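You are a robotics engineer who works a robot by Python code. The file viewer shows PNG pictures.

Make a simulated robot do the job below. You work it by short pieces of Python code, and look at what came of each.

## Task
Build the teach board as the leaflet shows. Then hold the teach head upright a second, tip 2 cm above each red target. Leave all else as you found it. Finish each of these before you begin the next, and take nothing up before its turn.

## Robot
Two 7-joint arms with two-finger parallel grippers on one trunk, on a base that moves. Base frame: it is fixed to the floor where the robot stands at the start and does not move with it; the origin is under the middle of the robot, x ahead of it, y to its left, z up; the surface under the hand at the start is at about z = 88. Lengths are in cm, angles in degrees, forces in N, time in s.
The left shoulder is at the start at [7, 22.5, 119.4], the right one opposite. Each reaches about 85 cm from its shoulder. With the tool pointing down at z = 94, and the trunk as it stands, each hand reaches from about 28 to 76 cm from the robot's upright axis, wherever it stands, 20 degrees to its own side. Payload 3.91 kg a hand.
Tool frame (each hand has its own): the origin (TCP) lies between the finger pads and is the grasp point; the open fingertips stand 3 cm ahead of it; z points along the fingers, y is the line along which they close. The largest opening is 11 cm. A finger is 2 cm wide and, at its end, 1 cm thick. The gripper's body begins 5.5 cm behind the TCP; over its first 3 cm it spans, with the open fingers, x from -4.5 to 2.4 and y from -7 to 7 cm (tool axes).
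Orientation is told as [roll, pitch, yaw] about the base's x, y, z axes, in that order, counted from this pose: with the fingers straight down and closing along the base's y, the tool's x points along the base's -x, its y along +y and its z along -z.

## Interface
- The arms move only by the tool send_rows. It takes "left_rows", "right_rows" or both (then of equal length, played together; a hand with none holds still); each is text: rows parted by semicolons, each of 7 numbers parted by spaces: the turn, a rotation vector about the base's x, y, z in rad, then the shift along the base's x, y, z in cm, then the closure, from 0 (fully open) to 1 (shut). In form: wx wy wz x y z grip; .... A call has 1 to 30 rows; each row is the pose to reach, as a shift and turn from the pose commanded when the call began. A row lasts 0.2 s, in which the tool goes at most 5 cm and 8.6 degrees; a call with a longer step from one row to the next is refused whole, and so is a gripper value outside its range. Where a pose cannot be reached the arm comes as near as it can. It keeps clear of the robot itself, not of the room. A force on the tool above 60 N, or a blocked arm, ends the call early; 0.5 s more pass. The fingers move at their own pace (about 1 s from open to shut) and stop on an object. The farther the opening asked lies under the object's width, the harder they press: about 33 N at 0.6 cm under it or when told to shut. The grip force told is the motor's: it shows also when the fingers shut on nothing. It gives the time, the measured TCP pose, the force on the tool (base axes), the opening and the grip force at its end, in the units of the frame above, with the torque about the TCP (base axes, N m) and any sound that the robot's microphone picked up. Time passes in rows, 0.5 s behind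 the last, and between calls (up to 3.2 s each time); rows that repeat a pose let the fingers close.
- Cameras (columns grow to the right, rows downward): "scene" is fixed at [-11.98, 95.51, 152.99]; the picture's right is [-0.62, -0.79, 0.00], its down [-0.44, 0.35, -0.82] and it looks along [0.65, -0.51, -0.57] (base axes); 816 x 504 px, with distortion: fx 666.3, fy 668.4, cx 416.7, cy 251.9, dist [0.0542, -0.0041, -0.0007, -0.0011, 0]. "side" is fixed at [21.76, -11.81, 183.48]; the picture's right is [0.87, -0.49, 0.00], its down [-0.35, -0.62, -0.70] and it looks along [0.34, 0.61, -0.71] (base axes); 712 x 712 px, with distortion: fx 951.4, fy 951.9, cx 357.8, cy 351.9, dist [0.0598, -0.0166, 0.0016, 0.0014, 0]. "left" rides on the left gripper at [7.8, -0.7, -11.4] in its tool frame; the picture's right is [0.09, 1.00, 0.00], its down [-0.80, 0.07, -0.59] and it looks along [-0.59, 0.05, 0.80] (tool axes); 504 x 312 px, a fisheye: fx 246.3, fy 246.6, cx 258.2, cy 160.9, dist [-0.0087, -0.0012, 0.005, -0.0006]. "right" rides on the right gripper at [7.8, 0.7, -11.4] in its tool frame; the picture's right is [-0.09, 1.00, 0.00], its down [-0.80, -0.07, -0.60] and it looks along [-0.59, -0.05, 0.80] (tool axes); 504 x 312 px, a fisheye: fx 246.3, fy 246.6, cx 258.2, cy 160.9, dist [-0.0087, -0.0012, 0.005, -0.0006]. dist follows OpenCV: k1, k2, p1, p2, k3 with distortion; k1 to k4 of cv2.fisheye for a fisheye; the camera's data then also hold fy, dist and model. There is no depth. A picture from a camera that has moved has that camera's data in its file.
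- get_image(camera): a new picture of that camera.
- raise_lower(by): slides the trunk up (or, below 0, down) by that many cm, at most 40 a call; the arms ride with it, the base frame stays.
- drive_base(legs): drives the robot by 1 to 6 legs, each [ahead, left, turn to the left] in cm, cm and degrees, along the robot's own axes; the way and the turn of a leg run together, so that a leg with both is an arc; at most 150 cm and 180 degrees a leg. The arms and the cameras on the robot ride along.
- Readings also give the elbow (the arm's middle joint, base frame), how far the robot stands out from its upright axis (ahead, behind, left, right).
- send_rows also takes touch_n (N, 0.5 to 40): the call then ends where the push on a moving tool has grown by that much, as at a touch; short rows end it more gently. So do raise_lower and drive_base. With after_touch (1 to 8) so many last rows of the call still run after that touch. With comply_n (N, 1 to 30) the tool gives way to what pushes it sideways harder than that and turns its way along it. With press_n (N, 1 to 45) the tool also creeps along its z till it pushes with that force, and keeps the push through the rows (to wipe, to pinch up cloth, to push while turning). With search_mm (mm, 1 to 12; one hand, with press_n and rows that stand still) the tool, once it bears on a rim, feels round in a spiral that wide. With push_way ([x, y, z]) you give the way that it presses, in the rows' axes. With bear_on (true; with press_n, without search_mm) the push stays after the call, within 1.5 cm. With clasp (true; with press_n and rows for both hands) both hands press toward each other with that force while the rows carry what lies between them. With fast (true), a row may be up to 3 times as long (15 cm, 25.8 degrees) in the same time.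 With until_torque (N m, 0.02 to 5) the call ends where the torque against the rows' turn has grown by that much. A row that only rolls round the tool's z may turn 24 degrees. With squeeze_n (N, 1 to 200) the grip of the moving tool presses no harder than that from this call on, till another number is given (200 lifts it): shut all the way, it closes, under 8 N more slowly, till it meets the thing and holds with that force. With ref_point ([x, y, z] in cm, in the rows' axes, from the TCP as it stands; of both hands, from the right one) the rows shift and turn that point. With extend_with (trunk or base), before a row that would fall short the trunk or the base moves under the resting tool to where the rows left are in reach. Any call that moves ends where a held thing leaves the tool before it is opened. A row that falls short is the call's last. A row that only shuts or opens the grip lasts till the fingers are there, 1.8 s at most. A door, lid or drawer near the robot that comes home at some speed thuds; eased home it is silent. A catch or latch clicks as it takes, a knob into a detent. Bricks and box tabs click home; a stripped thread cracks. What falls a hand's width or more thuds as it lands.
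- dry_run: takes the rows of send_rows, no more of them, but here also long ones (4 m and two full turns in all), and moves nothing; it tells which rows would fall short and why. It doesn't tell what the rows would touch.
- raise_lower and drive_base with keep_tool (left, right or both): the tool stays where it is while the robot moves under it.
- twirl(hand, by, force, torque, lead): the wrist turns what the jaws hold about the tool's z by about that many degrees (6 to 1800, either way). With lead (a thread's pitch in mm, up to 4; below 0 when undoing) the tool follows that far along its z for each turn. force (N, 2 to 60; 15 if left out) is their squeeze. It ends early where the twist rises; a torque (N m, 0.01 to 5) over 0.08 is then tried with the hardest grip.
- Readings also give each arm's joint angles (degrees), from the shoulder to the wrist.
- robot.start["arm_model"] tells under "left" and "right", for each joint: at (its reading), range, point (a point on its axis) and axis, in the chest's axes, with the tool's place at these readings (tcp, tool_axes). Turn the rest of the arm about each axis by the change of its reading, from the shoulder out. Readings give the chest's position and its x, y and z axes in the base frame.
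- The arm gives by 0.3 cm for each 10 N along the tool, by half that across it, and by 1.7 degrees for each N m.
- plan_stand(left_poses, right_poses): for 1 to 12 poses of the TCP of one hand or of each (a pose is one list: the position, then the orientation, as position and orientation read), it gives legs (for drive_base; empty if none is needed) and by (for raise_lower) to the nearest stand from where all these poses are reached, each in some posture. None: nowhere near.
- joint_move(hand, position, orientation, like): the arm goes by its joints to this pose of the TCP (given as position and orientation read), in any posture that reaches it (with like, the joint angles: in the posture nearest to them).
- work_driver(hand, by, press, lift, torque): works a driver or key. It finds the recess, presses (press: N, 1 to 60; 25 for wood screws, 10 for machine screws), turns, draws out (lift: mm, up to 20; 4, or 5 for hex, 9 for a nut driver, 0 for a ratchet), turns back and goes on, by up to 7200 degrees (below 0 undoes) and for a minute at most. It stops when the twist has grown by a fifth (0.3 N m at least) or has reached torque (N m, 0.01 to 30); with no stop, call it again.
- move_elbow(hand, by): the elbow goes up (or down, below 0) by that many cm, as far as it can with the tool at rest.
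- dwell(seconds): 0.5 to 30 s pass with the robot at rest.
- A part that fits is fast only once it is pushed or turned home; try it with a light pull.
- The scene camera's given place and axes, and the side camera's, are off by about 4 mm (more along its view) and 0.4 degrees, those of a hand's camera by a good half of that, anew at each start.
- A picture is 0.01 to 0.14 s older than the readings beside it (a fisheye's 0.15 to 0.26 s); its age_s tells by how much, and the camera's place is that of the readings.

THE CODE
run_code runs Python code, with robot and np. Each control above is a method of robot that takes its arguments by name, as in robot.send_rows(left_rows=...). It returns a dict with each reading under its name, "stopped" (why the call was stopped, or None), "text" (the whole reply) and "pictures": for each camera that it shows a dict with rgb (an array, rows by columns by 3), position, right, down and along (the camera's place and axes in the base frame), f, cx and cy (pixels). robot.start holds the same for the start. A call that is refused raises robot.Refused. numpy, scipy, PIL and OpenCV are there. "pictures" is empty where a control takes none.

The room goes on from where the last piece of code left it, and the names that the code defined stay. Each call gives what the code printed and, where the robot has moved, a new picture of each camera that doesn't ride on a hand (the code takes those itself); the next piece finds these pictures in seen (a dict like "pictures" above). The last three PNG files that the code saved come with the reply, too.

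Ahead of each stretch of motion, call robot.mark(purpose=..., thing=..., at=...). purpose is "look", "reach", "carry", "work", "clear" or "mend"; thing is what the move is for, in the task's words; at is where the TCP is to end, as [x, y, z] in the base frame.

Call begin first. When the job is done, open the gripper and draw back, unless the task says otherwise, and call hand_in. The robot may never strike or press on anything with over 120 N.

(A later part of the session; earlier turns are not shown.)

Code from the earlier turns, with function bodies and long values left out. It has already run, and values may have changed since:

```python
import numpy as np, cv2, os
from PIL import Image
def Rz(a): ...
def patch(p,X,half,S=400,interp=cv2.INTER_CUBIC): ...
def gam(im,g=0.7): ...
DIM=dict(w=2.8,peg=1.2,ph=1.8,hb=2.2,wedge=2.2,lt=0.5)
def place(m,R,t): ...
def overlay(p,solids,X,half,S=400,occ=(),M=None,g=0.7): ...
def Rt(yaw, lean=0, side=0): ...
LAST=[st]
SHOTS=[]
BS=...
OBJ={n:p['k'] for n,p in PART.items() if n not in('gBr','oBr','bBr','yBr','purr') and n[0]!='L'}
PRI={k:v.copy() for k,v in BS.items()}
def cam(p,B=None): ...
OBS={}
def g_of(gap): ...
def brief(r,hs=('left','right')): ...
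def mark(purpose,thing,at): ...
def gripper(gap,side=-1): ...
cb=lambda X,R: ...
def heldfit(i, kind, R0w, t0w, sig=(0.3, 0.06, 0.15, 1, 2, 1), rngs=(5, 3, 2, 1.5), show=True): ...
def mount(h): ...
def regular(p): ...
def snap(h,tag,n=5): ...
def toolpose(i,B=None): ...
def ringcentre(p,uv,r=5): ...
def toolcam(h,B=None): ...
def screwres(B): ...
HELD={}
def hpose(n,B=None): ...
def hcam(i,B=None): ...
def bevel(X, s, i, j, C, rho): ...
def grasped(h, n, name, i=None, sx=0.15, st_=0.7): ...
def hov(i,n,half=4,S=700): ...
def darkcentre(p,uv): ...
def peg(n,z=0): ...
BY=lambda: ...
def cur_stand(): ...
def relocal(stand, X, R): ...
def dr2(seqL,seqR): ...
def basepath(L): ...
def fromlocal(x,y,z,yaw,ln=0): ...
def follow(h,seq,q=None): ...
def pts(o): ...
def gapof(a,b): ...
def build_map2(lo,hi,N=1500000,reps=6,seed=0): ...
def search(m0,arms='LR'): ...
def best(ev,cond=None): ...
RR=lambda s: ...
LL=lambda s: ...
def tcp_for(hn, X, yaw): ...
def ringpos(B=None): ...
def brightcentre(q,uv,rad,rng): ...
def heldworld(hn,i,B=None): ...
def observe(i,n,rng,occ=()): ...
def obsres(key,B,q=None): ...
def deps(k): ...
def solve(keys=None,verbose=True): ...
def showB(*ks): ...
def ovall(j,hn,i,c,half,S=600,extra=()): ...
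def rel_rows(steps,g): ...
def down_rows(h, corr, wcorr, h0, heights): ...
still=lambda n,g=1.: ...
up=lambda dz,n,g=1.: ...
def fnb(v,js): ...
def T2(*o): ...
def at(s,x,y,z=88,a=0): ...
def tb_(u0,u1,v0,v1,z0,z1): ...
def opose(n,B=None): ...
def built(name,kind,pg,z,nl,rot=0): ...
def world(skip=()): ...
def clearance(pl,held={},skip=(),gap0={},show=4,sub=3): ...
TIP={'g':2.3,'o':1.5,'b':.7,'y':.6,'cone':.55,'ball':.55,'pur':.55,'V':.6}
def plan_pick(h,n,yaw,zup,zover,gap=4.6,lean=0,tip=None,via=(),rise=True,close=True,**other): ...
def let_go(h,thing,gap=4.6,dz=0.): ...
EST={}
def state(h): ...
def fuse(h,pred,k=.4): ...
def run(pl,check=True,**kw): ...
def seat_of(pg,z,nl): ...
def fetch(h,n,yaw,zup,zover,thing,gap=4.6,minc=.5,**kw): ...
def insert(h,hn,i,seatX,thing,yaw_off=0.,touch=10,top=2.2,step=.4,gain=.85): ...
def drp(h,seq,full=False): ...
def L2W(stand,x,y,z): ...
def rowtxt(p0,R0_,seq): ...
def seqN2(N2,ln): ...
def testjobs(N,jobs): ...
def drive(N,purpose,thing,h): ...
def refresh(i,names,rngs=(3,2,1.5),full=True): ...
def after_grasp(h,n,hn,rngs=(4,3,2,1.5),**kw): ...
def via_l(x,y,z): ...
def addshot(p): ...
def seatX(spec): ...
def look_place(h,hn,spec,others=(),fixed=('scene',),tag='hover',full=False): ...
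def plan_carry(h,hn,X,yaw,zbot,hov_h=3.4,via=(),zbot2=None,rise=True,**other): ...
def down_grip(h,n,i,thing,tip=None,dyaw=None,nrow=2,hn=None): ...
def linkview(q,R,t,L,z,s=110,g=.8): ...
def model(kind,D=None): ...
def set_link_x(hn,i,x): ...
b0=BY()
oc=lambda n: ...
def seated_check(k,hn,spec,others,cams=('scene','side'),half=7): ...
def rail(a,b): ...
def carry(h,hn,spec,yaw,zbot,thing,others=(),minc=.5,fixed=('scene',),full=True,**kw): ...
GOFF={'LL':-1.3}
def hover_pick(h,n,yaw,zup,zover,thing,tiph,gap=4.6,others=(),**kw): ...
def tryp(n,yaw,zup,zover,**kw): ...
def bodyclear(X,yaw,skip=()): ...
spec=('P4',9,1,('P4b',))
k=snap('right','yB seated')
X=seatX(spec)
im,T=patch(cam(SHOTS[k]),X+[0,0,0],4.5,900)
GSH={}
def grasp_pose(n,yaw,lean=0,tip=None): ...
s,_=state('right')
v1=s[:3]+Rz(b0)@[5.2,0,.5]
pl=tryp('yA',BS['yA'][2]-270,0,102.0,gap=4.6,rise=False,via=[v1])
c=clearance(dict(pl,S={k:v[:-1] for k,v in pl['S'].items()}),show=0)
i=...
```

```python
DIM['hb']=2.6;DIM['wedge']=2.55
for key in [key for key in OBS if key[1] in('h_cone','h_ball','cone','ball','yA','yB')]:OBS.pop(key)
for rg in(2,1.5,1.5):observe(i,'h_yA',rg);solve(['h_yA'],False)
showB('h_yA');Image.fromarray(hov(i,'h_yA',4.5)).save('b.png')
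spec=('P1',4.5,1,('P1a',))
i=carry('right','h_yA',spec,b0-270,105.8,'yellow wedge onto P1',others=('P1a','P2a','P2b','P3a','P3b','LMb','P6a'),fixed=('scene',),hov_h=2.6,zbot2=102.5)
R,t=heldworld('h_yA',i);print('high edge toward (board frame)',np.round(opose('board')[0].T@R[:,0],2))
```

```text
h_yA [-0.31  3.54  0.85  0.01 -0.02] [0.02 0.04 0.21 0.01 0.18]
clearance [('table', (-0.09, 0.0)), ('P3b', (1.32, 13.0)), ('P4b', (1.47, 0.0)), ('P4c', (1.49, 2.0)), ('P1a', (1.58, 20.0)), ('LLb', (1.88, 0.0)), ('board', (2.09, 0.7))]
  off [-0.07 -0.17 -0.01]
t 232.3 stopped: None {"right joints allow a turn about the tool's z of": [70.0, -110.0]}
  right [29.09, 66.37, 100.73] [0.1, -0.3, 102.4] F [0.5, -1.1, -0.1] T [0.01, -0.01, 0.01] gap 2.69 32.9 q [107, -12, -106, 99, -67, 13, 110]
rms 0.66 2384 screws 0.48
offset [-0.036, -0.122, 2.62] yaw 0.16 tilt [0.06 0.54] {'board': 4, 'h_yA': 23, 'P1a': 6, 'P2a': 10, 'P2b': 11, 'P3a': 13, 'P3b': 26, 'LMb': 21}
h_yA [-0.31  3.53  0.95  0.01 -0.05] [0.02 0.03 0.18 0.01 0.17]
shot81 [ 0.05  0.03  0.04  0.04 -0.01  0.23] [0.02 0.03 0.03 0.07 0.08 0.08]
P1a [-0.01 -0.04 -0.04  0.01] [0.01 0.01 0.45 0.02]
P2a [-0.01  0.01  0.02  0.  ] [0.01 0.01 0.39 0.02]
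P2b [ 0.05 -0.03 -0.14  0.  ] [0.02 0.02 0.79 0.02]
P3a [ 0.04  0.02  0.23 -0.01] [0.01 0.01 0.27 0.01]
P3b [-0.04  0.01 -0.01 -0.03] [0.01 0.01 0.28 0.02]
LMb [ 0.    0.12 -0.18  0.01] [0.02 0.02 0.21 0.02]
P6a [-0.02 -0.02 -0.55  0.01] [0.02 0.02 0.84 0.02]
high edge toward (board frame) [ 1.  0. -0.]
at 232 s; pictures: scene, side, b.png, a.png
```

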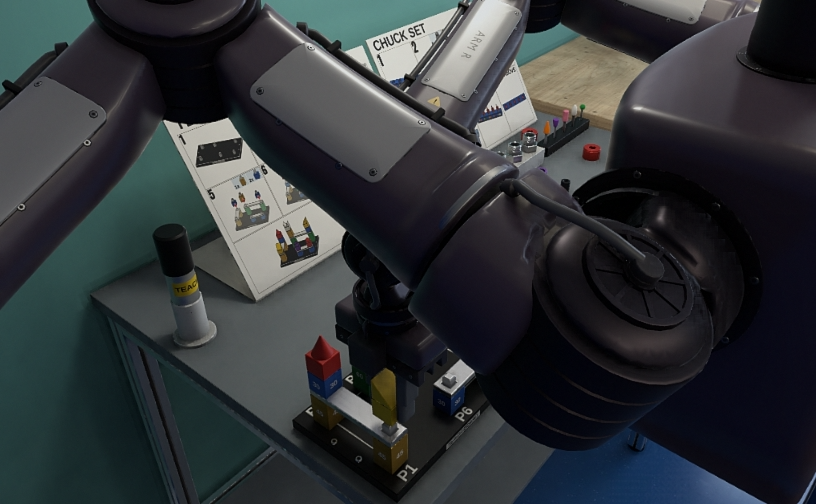

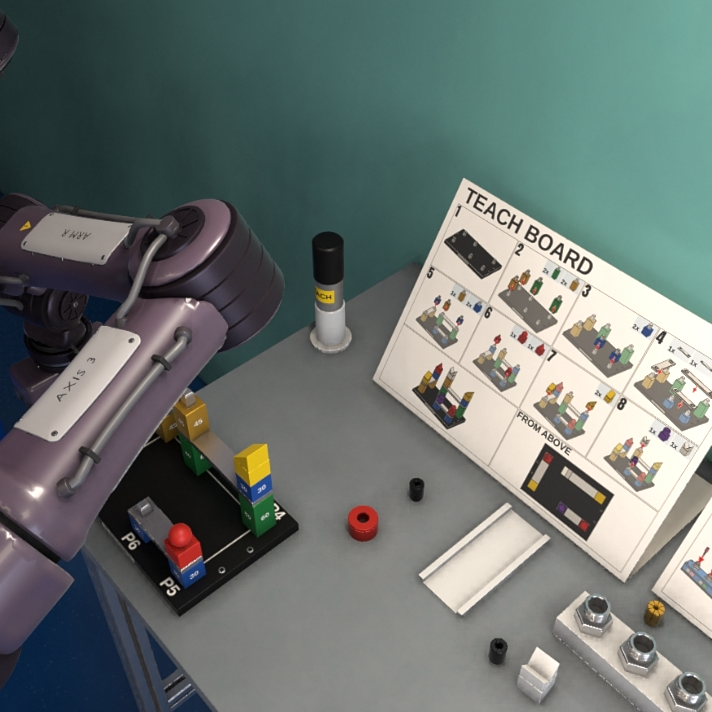

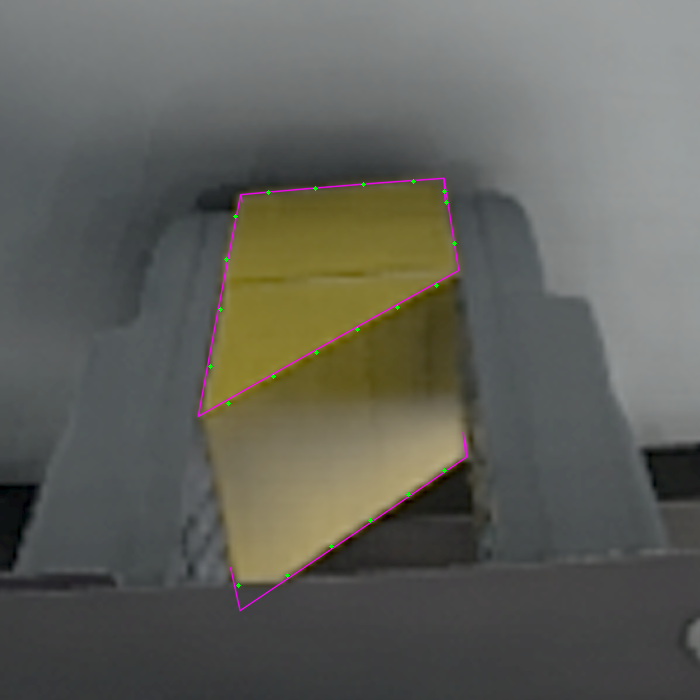

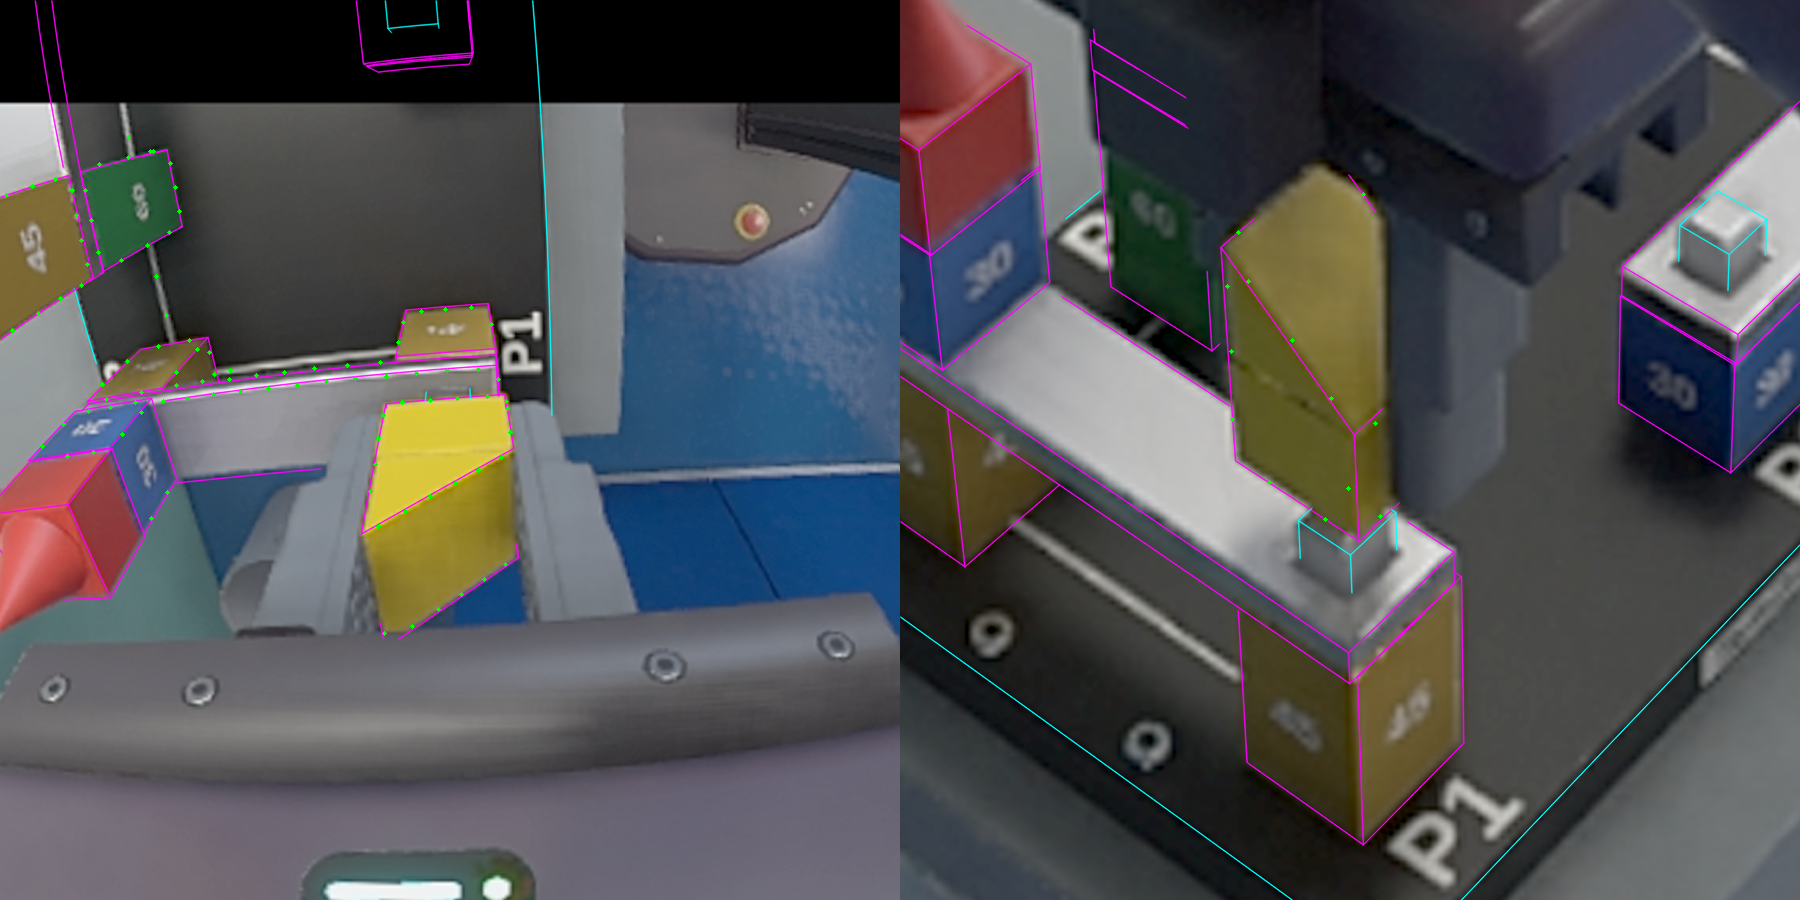

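```python
d=insert('right','h_yA',i,seatX(spec),'yellow wedge onto P1',top=1.4)
if abs(d[2])<.24:
    built('P1b','y','P1',4.5,1,0); let_go('right','yellow wedge on P1',4.6)
    for y in(-270,-180):
        pl=tryp('pur',BS['pur'][2]+y,107.0,100,gap=4.6,via=[(38,42,107)]);print(bodyclear(pl['G'],BS['pur'][2]+y))
    for y in(-270,-180):print('V',y,bodyclear(grasp_pose('V',BS['V'][2]+y),BS['V'][2]+y))
```

```text
t 234.4 stopped in row 7 (right hand): F [0.0, 0.6, -0.7] T [-0.01, 0.05, 0.04] gap 2.69 {}
from seat [-0.1   0.1   0.21]
t 235.2 stopped: None {'left_mean force': [0.05, -0.09, 0.25], 'right_mean force': [0.04, -0.32, 0.42], "right joints allow a turn about the tool's z of": [70.0, -90.0]}
  right [28.98, 66.53, 98.1] [-0.1, -0.4, 102.4] F [0.0, -0.5, -0.7] T [0.0, 0.01, 0.02] gap 4.57 0.1 q [104, -13, -109, 98, -66, 10, 109]
clearance [('table', (0.35, 24.0)), ('collet2', (0.52, 24.0)), ('LMb', (0.6, 0.0)), ('chucks', (0.81, 24.0)), ('P1b', (0.9, 2.3)), ('pur', (0.9, 24.0)), ('P1a', (1.4, 0.0))]
25 every row is in reach
[(1.55, 'chucks'), (4.45, 'pur'), (5.95, 'collet2')]
clearance [('table', (0.35, 24.0)), ('LMb', (0.6, 0.0)), ('P1b', (0.9, 2.0)), ('pur', (0.9, 24.0)), ('P1a', (1.4, 0.0)), ('chucks', (1.55, 24.0)), ('P4c', (1.92, 8.7))]
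25 every row is in reach
[(1.55, 'chucks'), (4.45, 'pur'), (5.82, 'bits')]
V -270 [(1.6, 'chucks'), (1.71, 'V'), (6.0, 'collet1')]
V -180 [(1.65, 'V'), (2.35, 'chucks'), (6.0, 'collet1')]
at 235 s; pictures: scene, side
```

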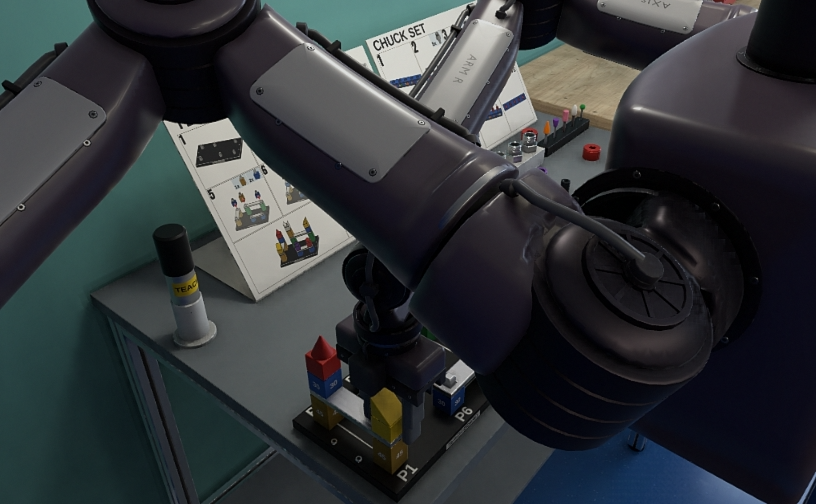

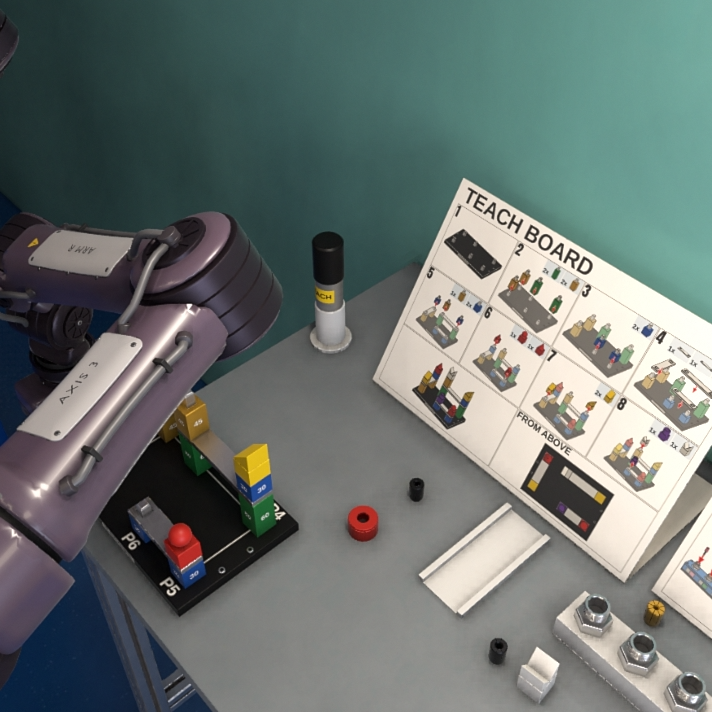

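```python
i=hover_pick('right','pur',BS['pur'][2]-180,105.8,101,'purple ring for P6',3.6,via=[(37,42,105.8)])
Image.fromarray(SHOTS[i]['rgb']).resize((1512,936),Image.LANCZOS).save('b.png')
```

```text
clearance [('LMb', (0.6, 0.0)), ('P1b', (0.9, 2.0)), ('pur', (0.93, 21.3)), ('P1a', (1.4, 0.0)), ('chucks', (2.09, 23.0))]
  off [ 0.14 -0.23 -0.15]
t 240.4 stopped: None {"right joints allow a turn about the tool's z of": [310.0, -60.0]}
  right [63.95, 4.69, 94.25] [0.2, -0.2, -139.4] F [0.8, -0.5, 0.0] T [0.01, -0.01, 0.01] gap 4.57 0.1 q [93, 51, -124, 45, -68, 23, -121]
rms 0.66 2401 screws 0.48
pur [63.8   4.92 40.15] [0.04 0.04 0.63]
shot83 [ 0.   -0.01 -0.04 -0.   -0.    0.  ] [0.04 0.04 0.07 0.1  0.1  0.1 ]
at 240 s; pictures: scene, side, a.png, b.png
```

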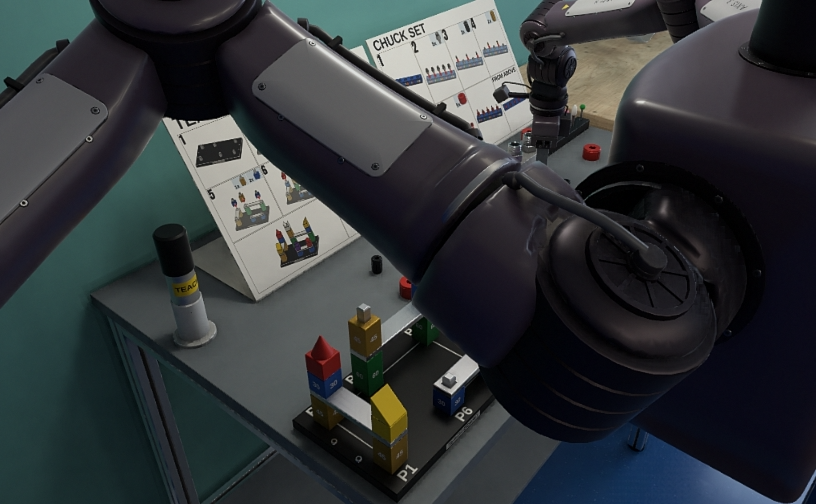

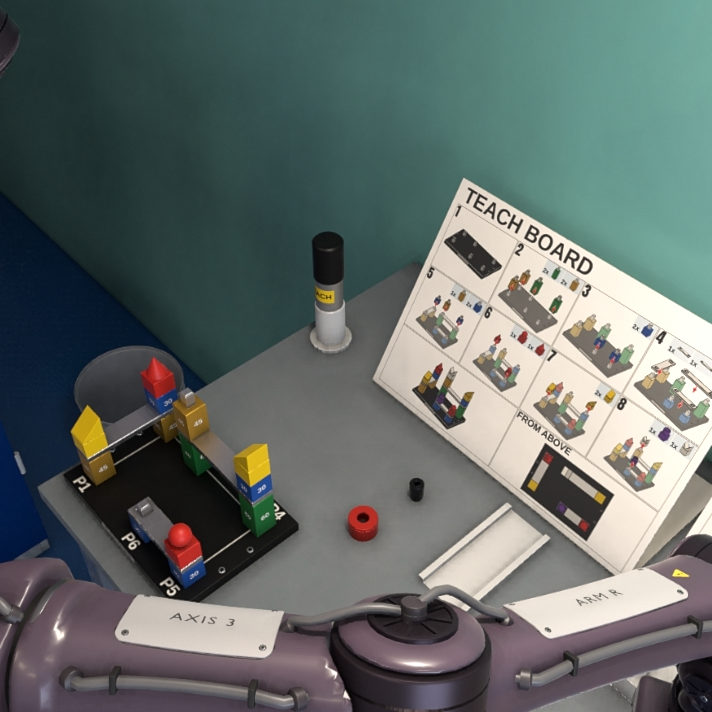

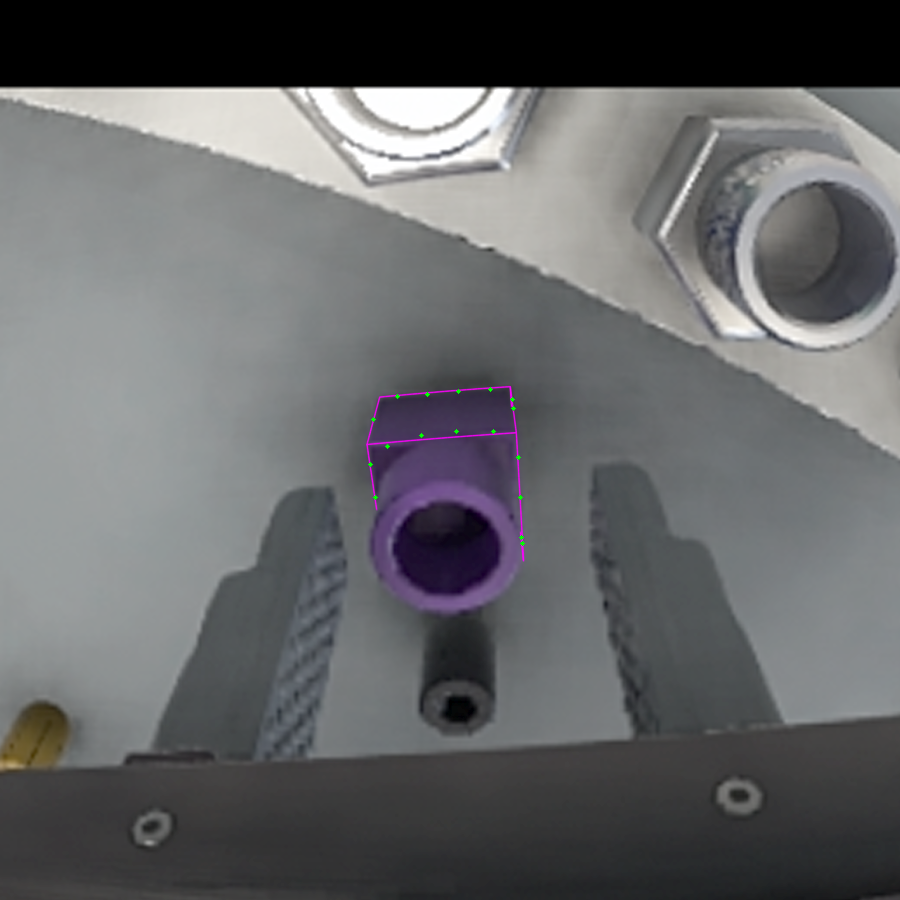

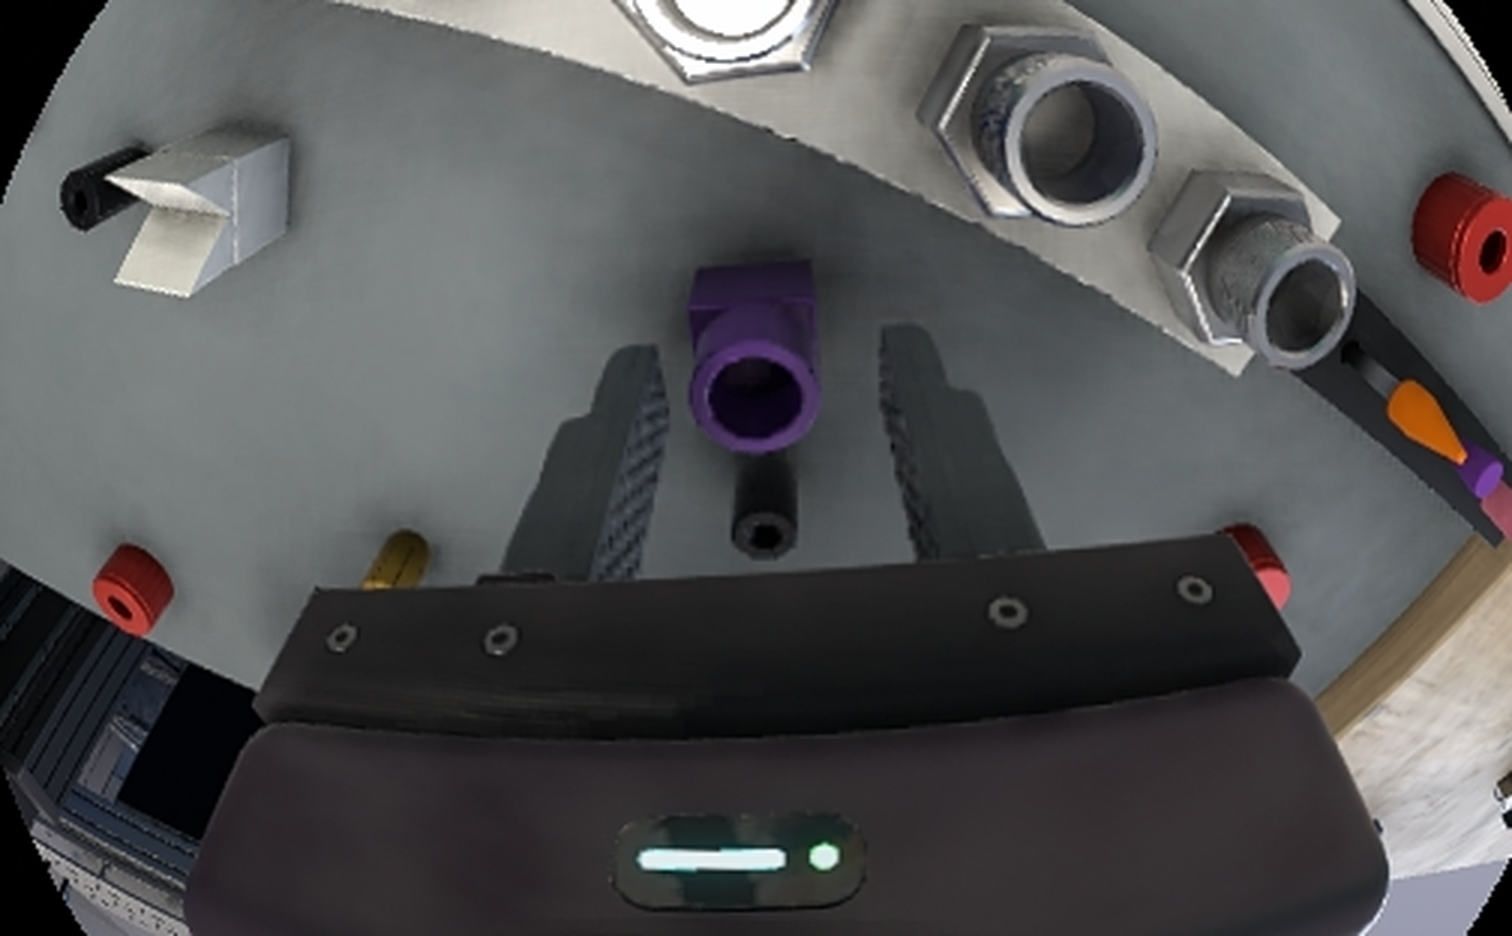

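```python
i=down_grip('right','pur',i,'purple ring for P6',nrow=3,tip=.6)
assert abs(LAST[0]['right_finger_gap']-2.7)<.15
spec=('P6',3,1,('P6a',))
i=carry('right','h_pur',spec,b0-180,97.5,'purple ring onto P6',others=('P6a','P5a','P5b','P1a','LSb','LMb'),fixed=('scene',),hov_h=2.6,zbot2=100.8)
```

```text
move [-0.19  0.28 -2.79] turn -0.52
t 243.2 stopped: None {"right joints allow a turn about the tool's z of": [320.0, -60.0]}
  right [63.67, 5.25, 91.57] [0.0, -0.3, -139.9] F [0.1, -0.4, -0.1] T [0.0, -0.02, -0.03] gap 2.67 33.2 q [89, 50, -123, 45, -65, 23, -119]
h_pur start [-0.04  3.76  0.38  0.    0.  ] y was 0.34 rot 180
h_pur [-0.03  3.72  0.44 -0.    0.01] [0.03 0.07 0.24 0.01 0.2 ]
clearance [('table', (-0.23, 0.0)), ('P6a', (1.57, 20.0)), ('chucks', (1.68, 0.0)), ('V', (2.05, 6.0)), ('P4c', (2.16, 13.3)), ('P5b', (2.35, 16.0)), ('LSb', (2.58, 20.0))]
  off [0.04 0.19 0.27]
t 248.3 stopped: None {"right joints allow a turn about the tool's z of": [160.0, -200.0]}
  right [31.51, 56.36, 99.73] [0.3, -0.3, -167.5] F [0.4, 1.0, -0.7] T [-0.01, 0.04, -0.01] gap 2.67 33.8 q [108, 6, -111, 116, -65, 8, 18]
rms 0.67 2537 screws 0.48
offset [0.065, 0.245, 3.062] yaw 0.12 tilt [-0.11  0.26] {'board': 11, 'rings': 2, 'h_pur': 16, 'P6a': 5, 'P5a': 6, 'P5b': 16, 'P1a': 11, 'LSb': 19, 'LMb': 28}
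h_pur [ 0.07  3.55  0.49 -0.    0.  ] [0.02 0.04 0.23 0.01 0.19]
shot85 [-0.07  0.11  0.03  0.02  0.02  0.04] [0.03 0.03 0.02 0.08 0.09 0.07]
P6a [-0.03 -0.02 -0.38  0.01] [0.01 0.02 0.74 0.02]
P5a [-0.03 -0.02 -0.11 -0.  ] [0.01 0.01 0.35 0.02]
P5b [ 0.02  0.02 -0.81 -0.  ] [0.02 0.02 0.7  0.02]
P1a [-0.01 -0.04  0.02  0.01] [0.01 0.01 0.45 0.02]
LSb [-0.02 -0.05 -0.01 -0.  ] [0.01 0.01 0.17 0.02]
LMb [ 0.01  0.06 -0.52 -0.02] [0.02 0.02 0.18 0.02]
at 248 s; pictures: scene, side, b.png, a.png
```

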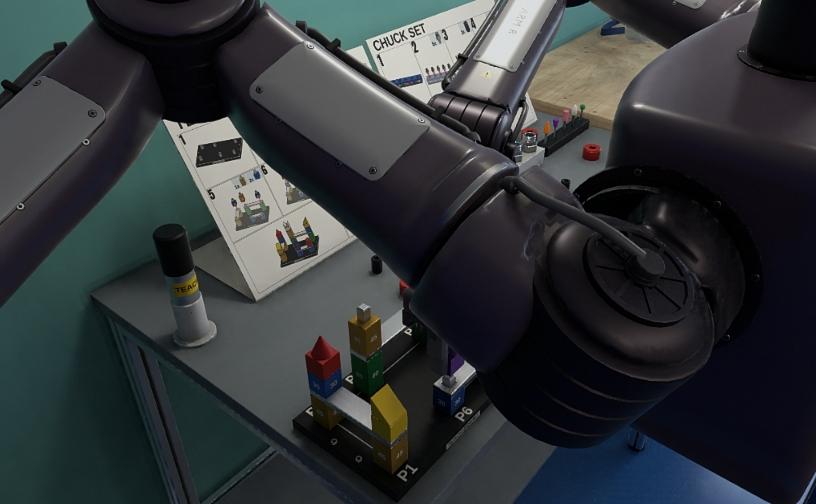

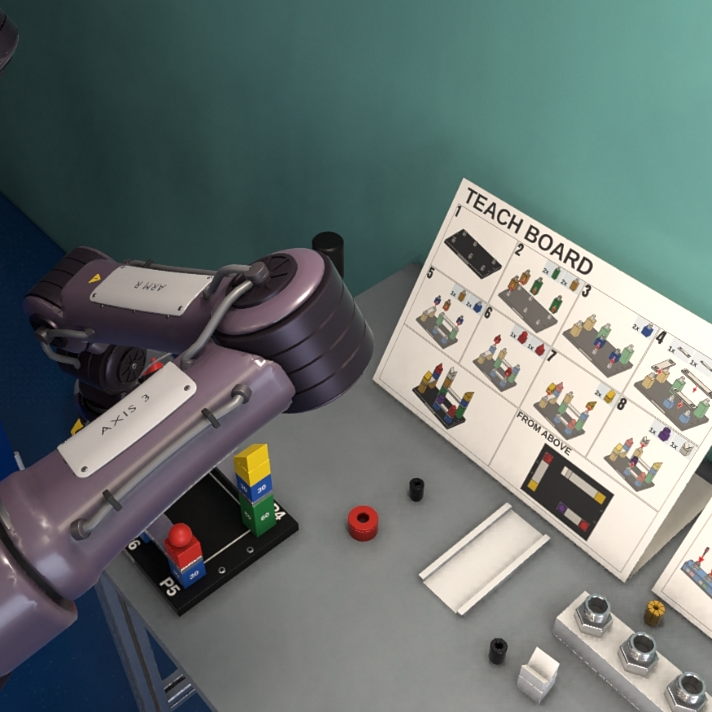

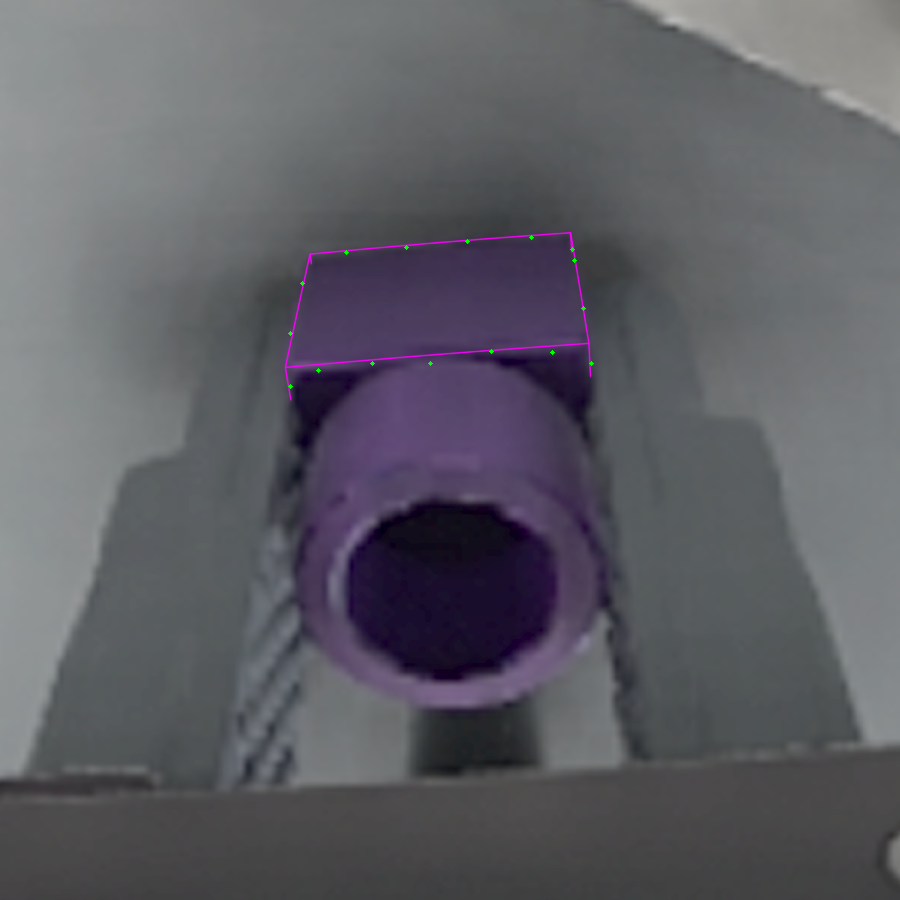

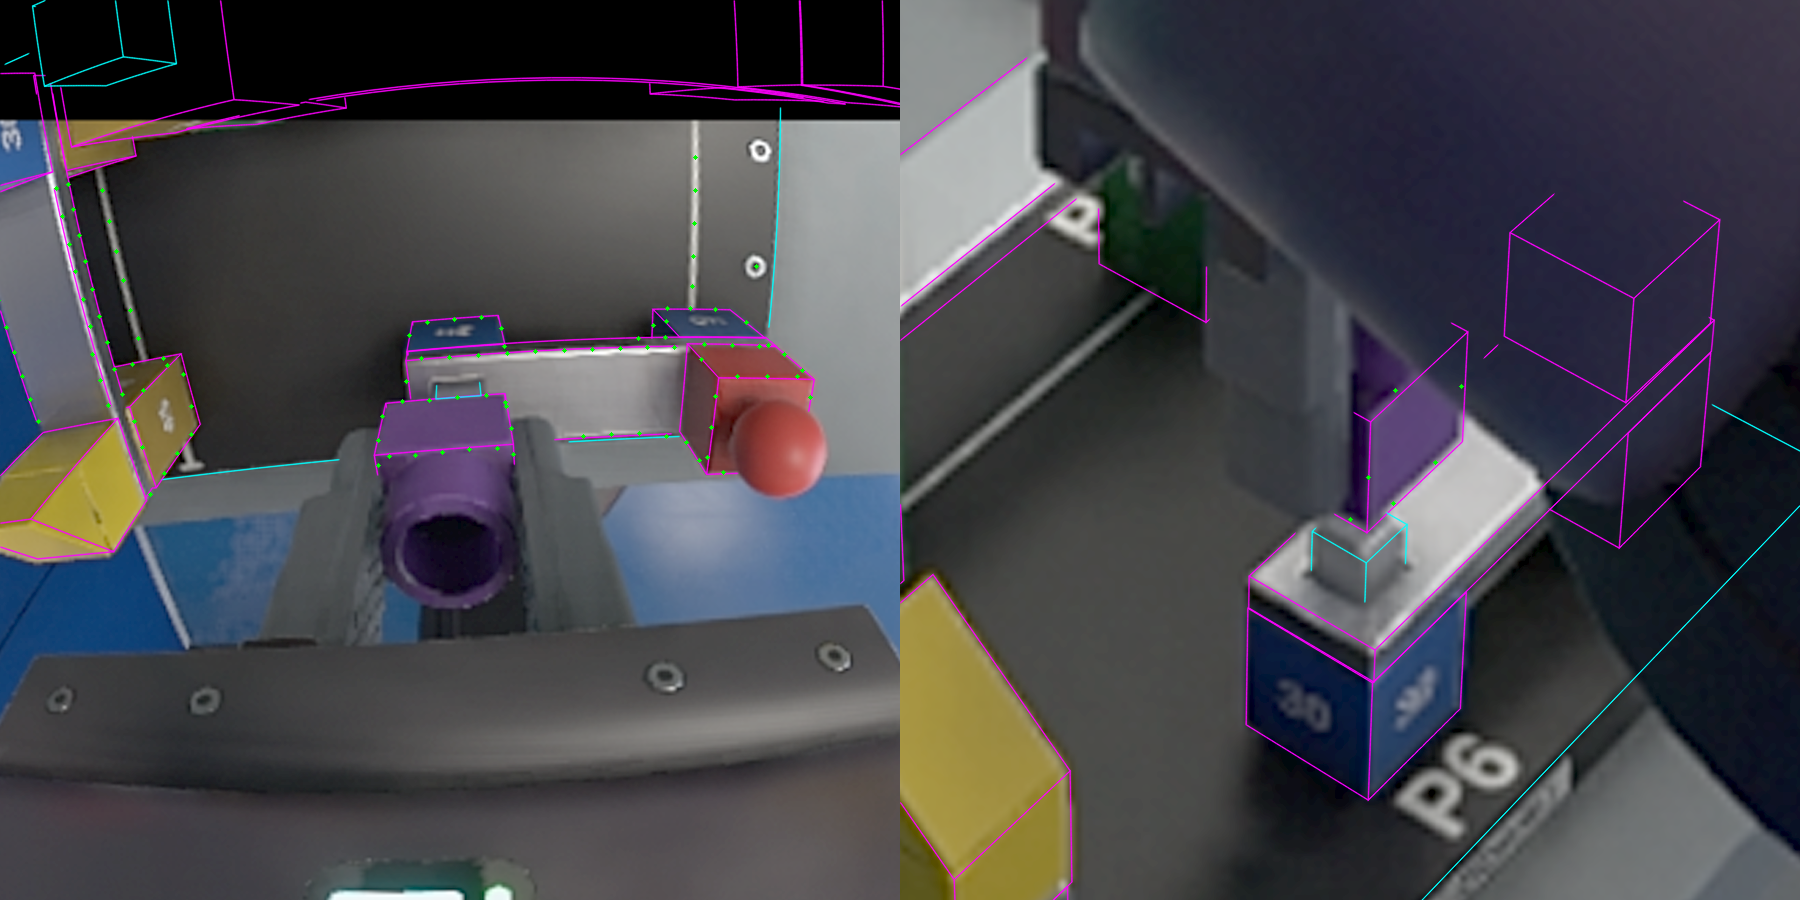

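```python
BS['h_pur'][:2]=[.04,3.61]
d=insert('right','h_pur',i,seatX(spec),'purple ring onto P6',top=1.4)
k=snap('right','pur seated');seated_check(k,'h_pur',spec,('P6a','P5a','P5b','P1a','LSb'),cams=('scene',),half=5)
```

```text
t 250.5 stopped in row 8 (right hand): F [0.4, 0.9, 0.1] T [0.08, 0.02, 0.03] gap 2.67 {}
from seat [0.04 0.02 0.18]
offset [-0.029 -0.042  0.056] {'board': 12, 'rings': 2, 'P6a': 5, 'P5a': 8, 'P5b': 19, 'P1a': 15, 'LSb': 20}
shot87 [-0.04 -0.03 -0.1  -0.02 -0.01  0.01] [0.01 0.01 0.01 0.08 0.08 0.05]
at 251 s; pictures: scene, side, a.png
```

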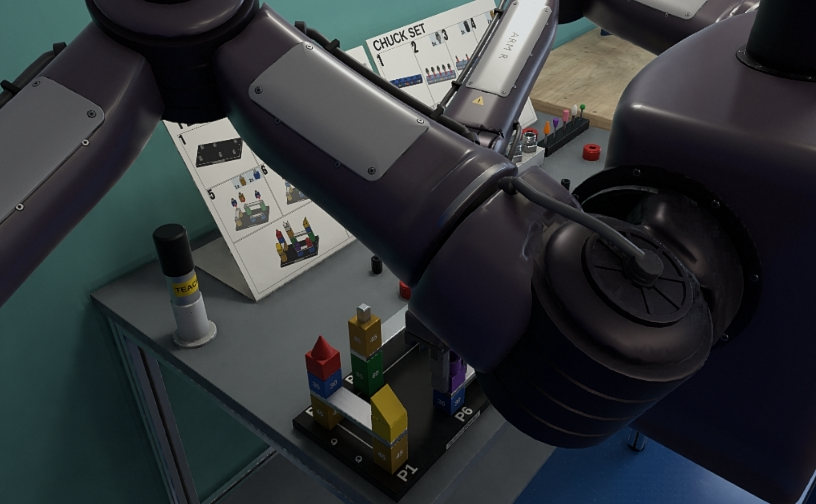

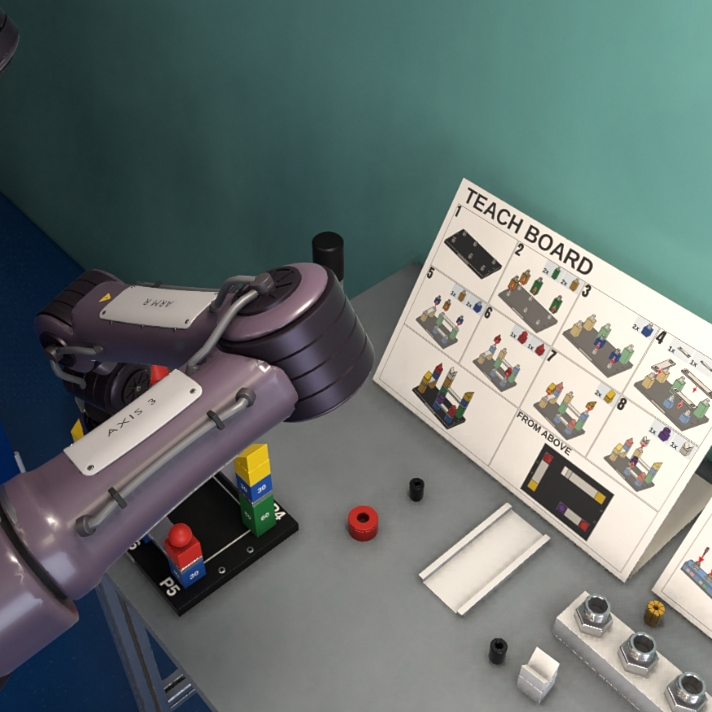

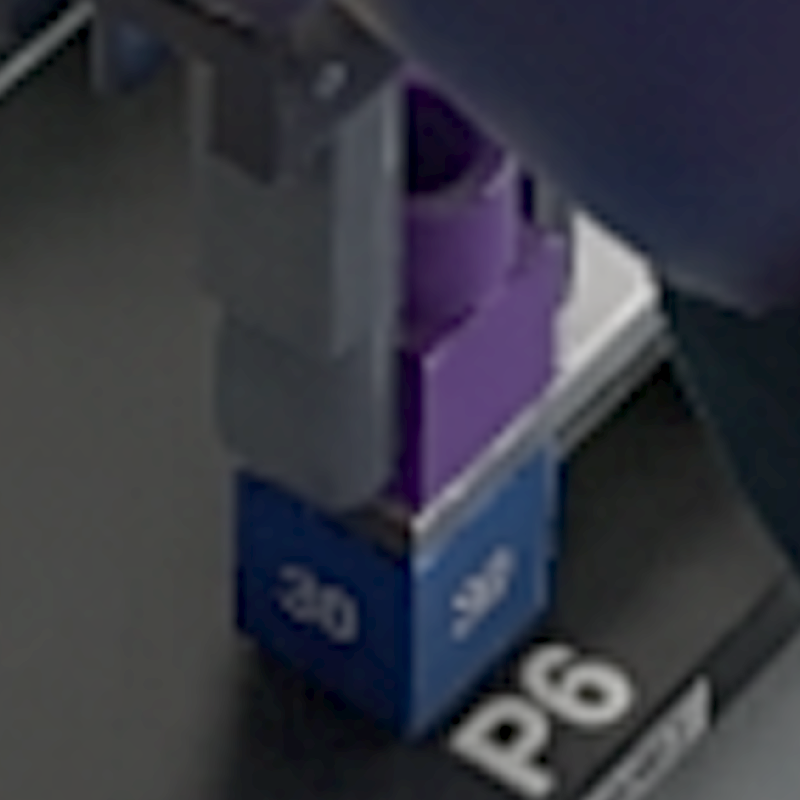

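```python
EST['right']=toolpose(k)[0]
built('P6b','pur','P6',3,1); let_go('right','purple ring on P6',4.6)
pl=tryp('V',BS['V'][2]-270,104.8,101,gap=4.6,via=[(37.5,41,104.8)]);print(bodyclear(pl['G'],BS['V'][2]-270))
```

```text
t 251.3 stopped: None {'left_mean force': [0.09, -0.06, -0.03], 'right_mean force': [0.13, 0.35, 0.49], "right joints allow a turn about the tool's z of": [160.0, -200.0]}
  right [31.34, 56.15, 96.7] [0.3, -0.3, -167.5] F [0.4, 0.0, 0.6] T [-0.06, -0.03, 0.01] gap 4.58 0.2 q [104, 5, -114, 115, -64, 4, 17]
clearance [('table', (0.39, 19.0)), ('LSb', (0.64, 0.0)), ('P6b', (0.85, 2.3)), ('V', (0.9, 19.0)), ('P6a', (1.43, 0.0)), ('chucks', (1.59, 19.0)), ('pegP6', (2.64, 0.0))]
20 every row is in reach
[(1.59, 'chucks'), (1.71, 'V'), (5.99, 'collet1')]
at 251 s; pictures: scene, side
```

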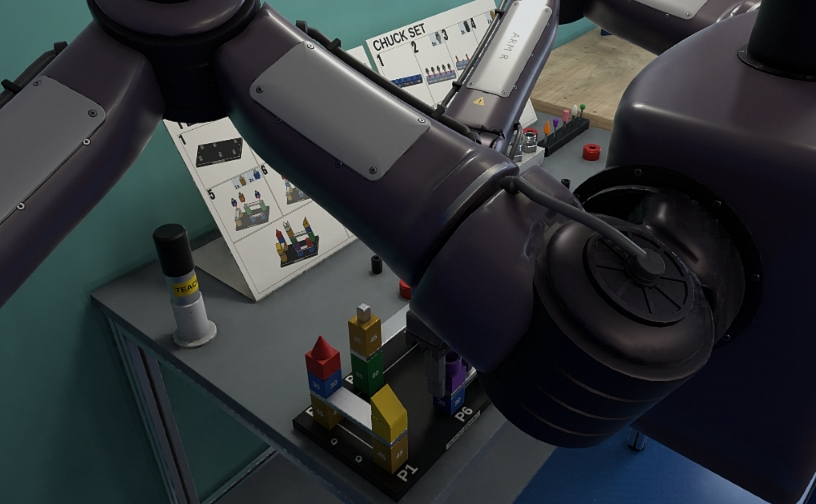

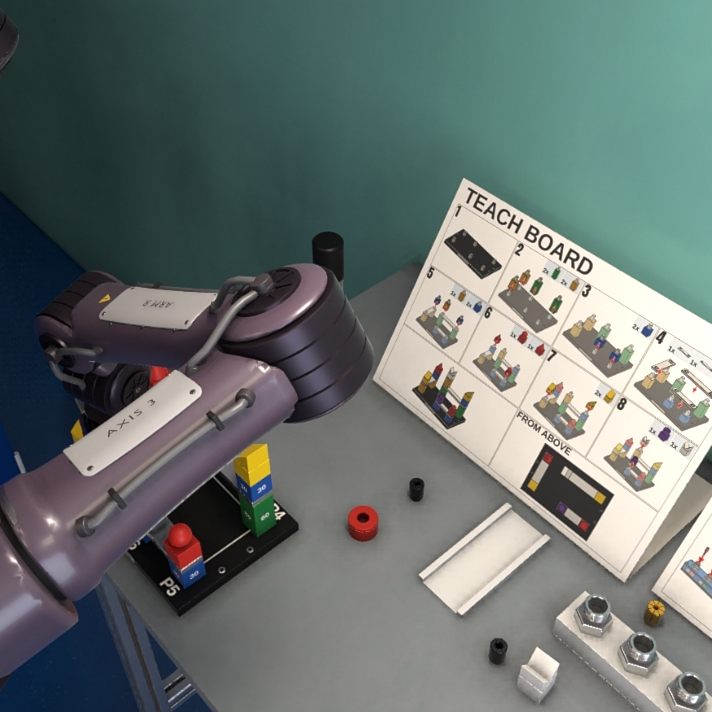

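```python
for key in [key for key in OBS if key[1] in('V',)]:OBS.pop(key)
PRI['V']=BS['V'].copy()
i=fetch('right','V',BS['V'][2]-270,104.8,101,'white V block for P3',gap=4.6,via=[(37.5,41,104.8)]);print(HELD['h_V'])
```

```text
clearance [('table', (0.39, 19.0)), ('LSb', (0.64, 0.0)), ('P6b', (0.85, 2.3)), ('V', (0.9, 19.0))]
  off [-0.03  0.07  0.04]
t 257.2 stopped: None {"right joints allow a turn about the tool's z of": [160.0, -200.0]}
  right [59.86, 19.28, 91.43] [-0.1, 0.2, 108.7] F [0.1, 0.2, -0.7] T [0.02, 0.0, 0.01] gap 2.7 32.8 q [98, 51, -126, 76, -62, 12, 19]
h_V start [ 0.11  3.65 -0.15  0.    0.  ] y was 0.09 rot 270
h_V [-0.22  3.62  0.13 -0.01 -0.07] [0.02 0.04 0.21 0.01 0.17]
('right', 'V', 270)
at 257 s; pictures: scene, side, b.png
```

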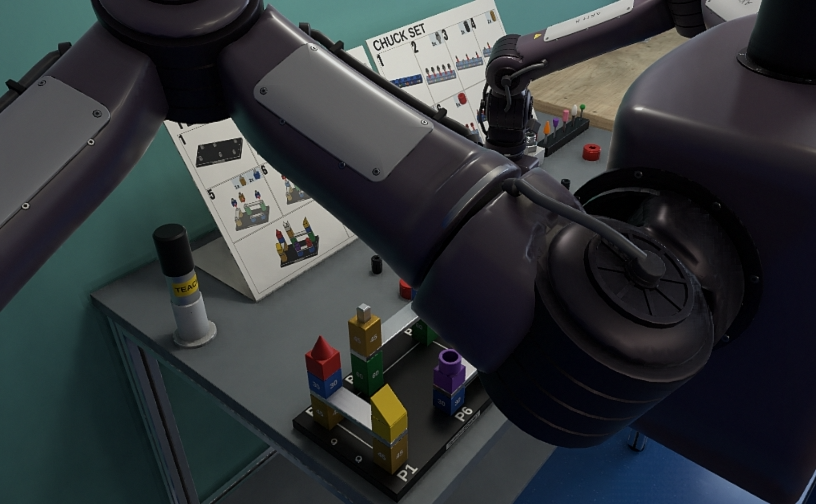

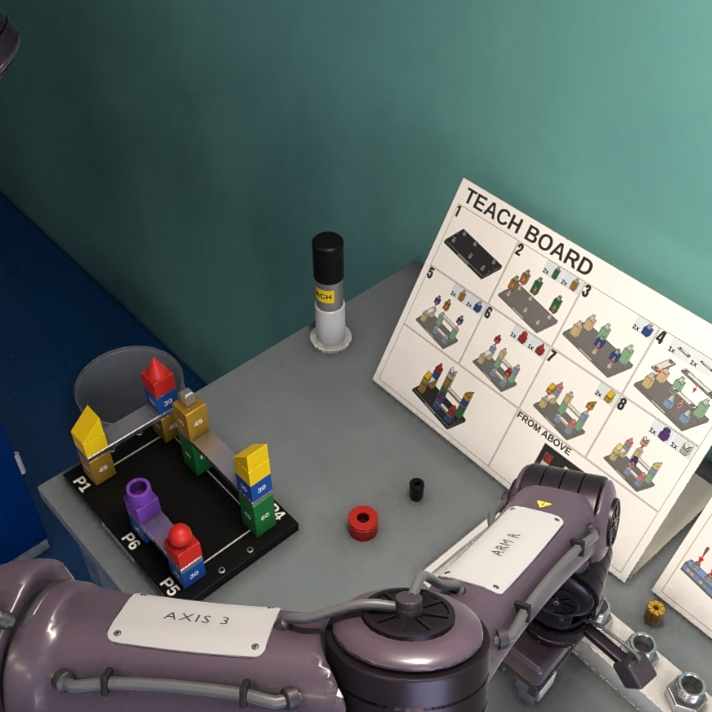

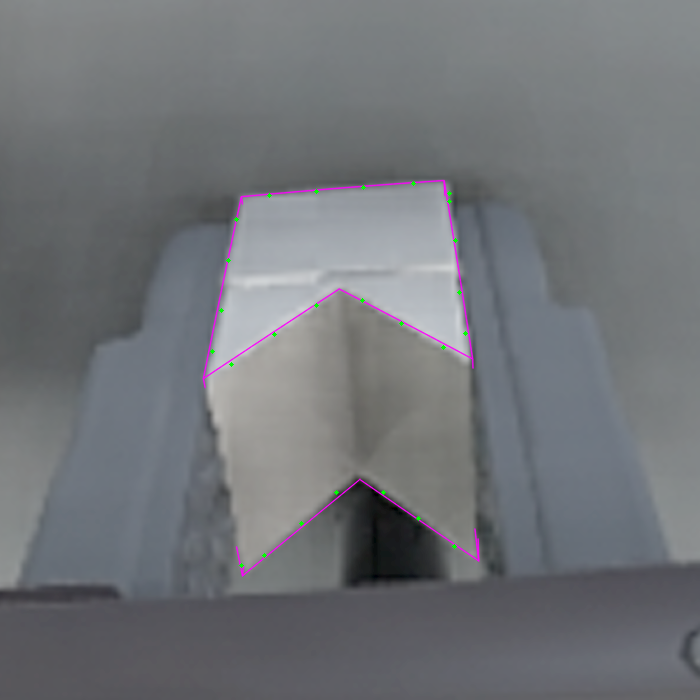

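```python
spec=('P3',10.5,1,('P3b',))
i=carry('right','h_V',spec,b0-180,97.5,'white V block onto P3',others=('P3b','P3a','P2a','P2b','P2c','P4a','P4b','LLb'),fixed=('scene',),hov_h=3.2,zbot2=106.6,via=[(49.5,44,106.2)])
R,t=heldworld('h_V',i);print('groove along (board frame)',np.round(opose('board')[0].T@R[:,1],2))
```

```text
clearance [('table', (-0.21, 0.0)), ('P4c', (1.0, 11.7)), ('P3b', (1.43, 17.0)), ('chucks', (1.61, 0.0)), ('collet1', (2.29, 1.7)), ('P2c', (4.2, 17.0)), ('P2b', (4.96, 17.0))]
  off [-0.09  0.09 -0.05]
t 261.0 stopped: None {"right joints allow a turn about the tool's z of": [170.0, -170.0]}
  right [40.44, 62.36, 107.39] [-0.1, -0.4, -167.7] F [-0.4, -0.6, -0.1] T [0.0, -0.01, 0.02] gap 2.7 32.4 q [118, 0, -112, 95, -65, 26, 4]
rms 0.67 2713 screws 0.49
offset [-0.023, -0.003, 3.203] yaw -0.07 tilt [ 0.13 -0.11] {'board': 4, 'rings': 2, 'h_V': 26, 'P3b': 8, 'P3a': 7, 'P2a': 7, 'P2b': 9, 'P2c': 14, 'P4a': 9, 'P4b': 7, 'LLb': 32}
h_V [-0.19  3.59  0.22 -0.01 -0.1 ] [0.02 0.03 0.18 0.01 0.15]
shot90 [ 0.03 -0.04  0.02 -0.02  0.01  0.11] [0.03 0.02 0.03 0.07 0.08 0.06]
P3b [-0.04  0.01  0.12 -0.03] [0.01 0.01 0.28 0.02]
P3a [ 0.04  0.02  0.26 -0.01] [0.01 0.01 0.26 0.01]
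P2a [-0.    0.01  0.05  0.  ] [0.01 0.01 0.38 0.02]
P2b [ 0.05 -0.04 -0.28 -0.  ] [0.02 0.02 0.7  0.02]
P2c [ 0.05 -0.01  0.87 -0.01] [0.02 0.02 0.95 0.02]
P4a [ 0.02  0.03  0.24 -0.02] [0.01 0.01 0.22 0.01]
P4b [ 0.02 -0.01  0.45  0.01] [0.01 0.01 0.49 0.02]
LLb [ 0.02  0.05 -0.29 -0.  ] [0.01 0.02 0.08 0.01]
groove along (board frame) [-1.  0.  0.]
at 261 s; pictures: scene, side, a.png
```

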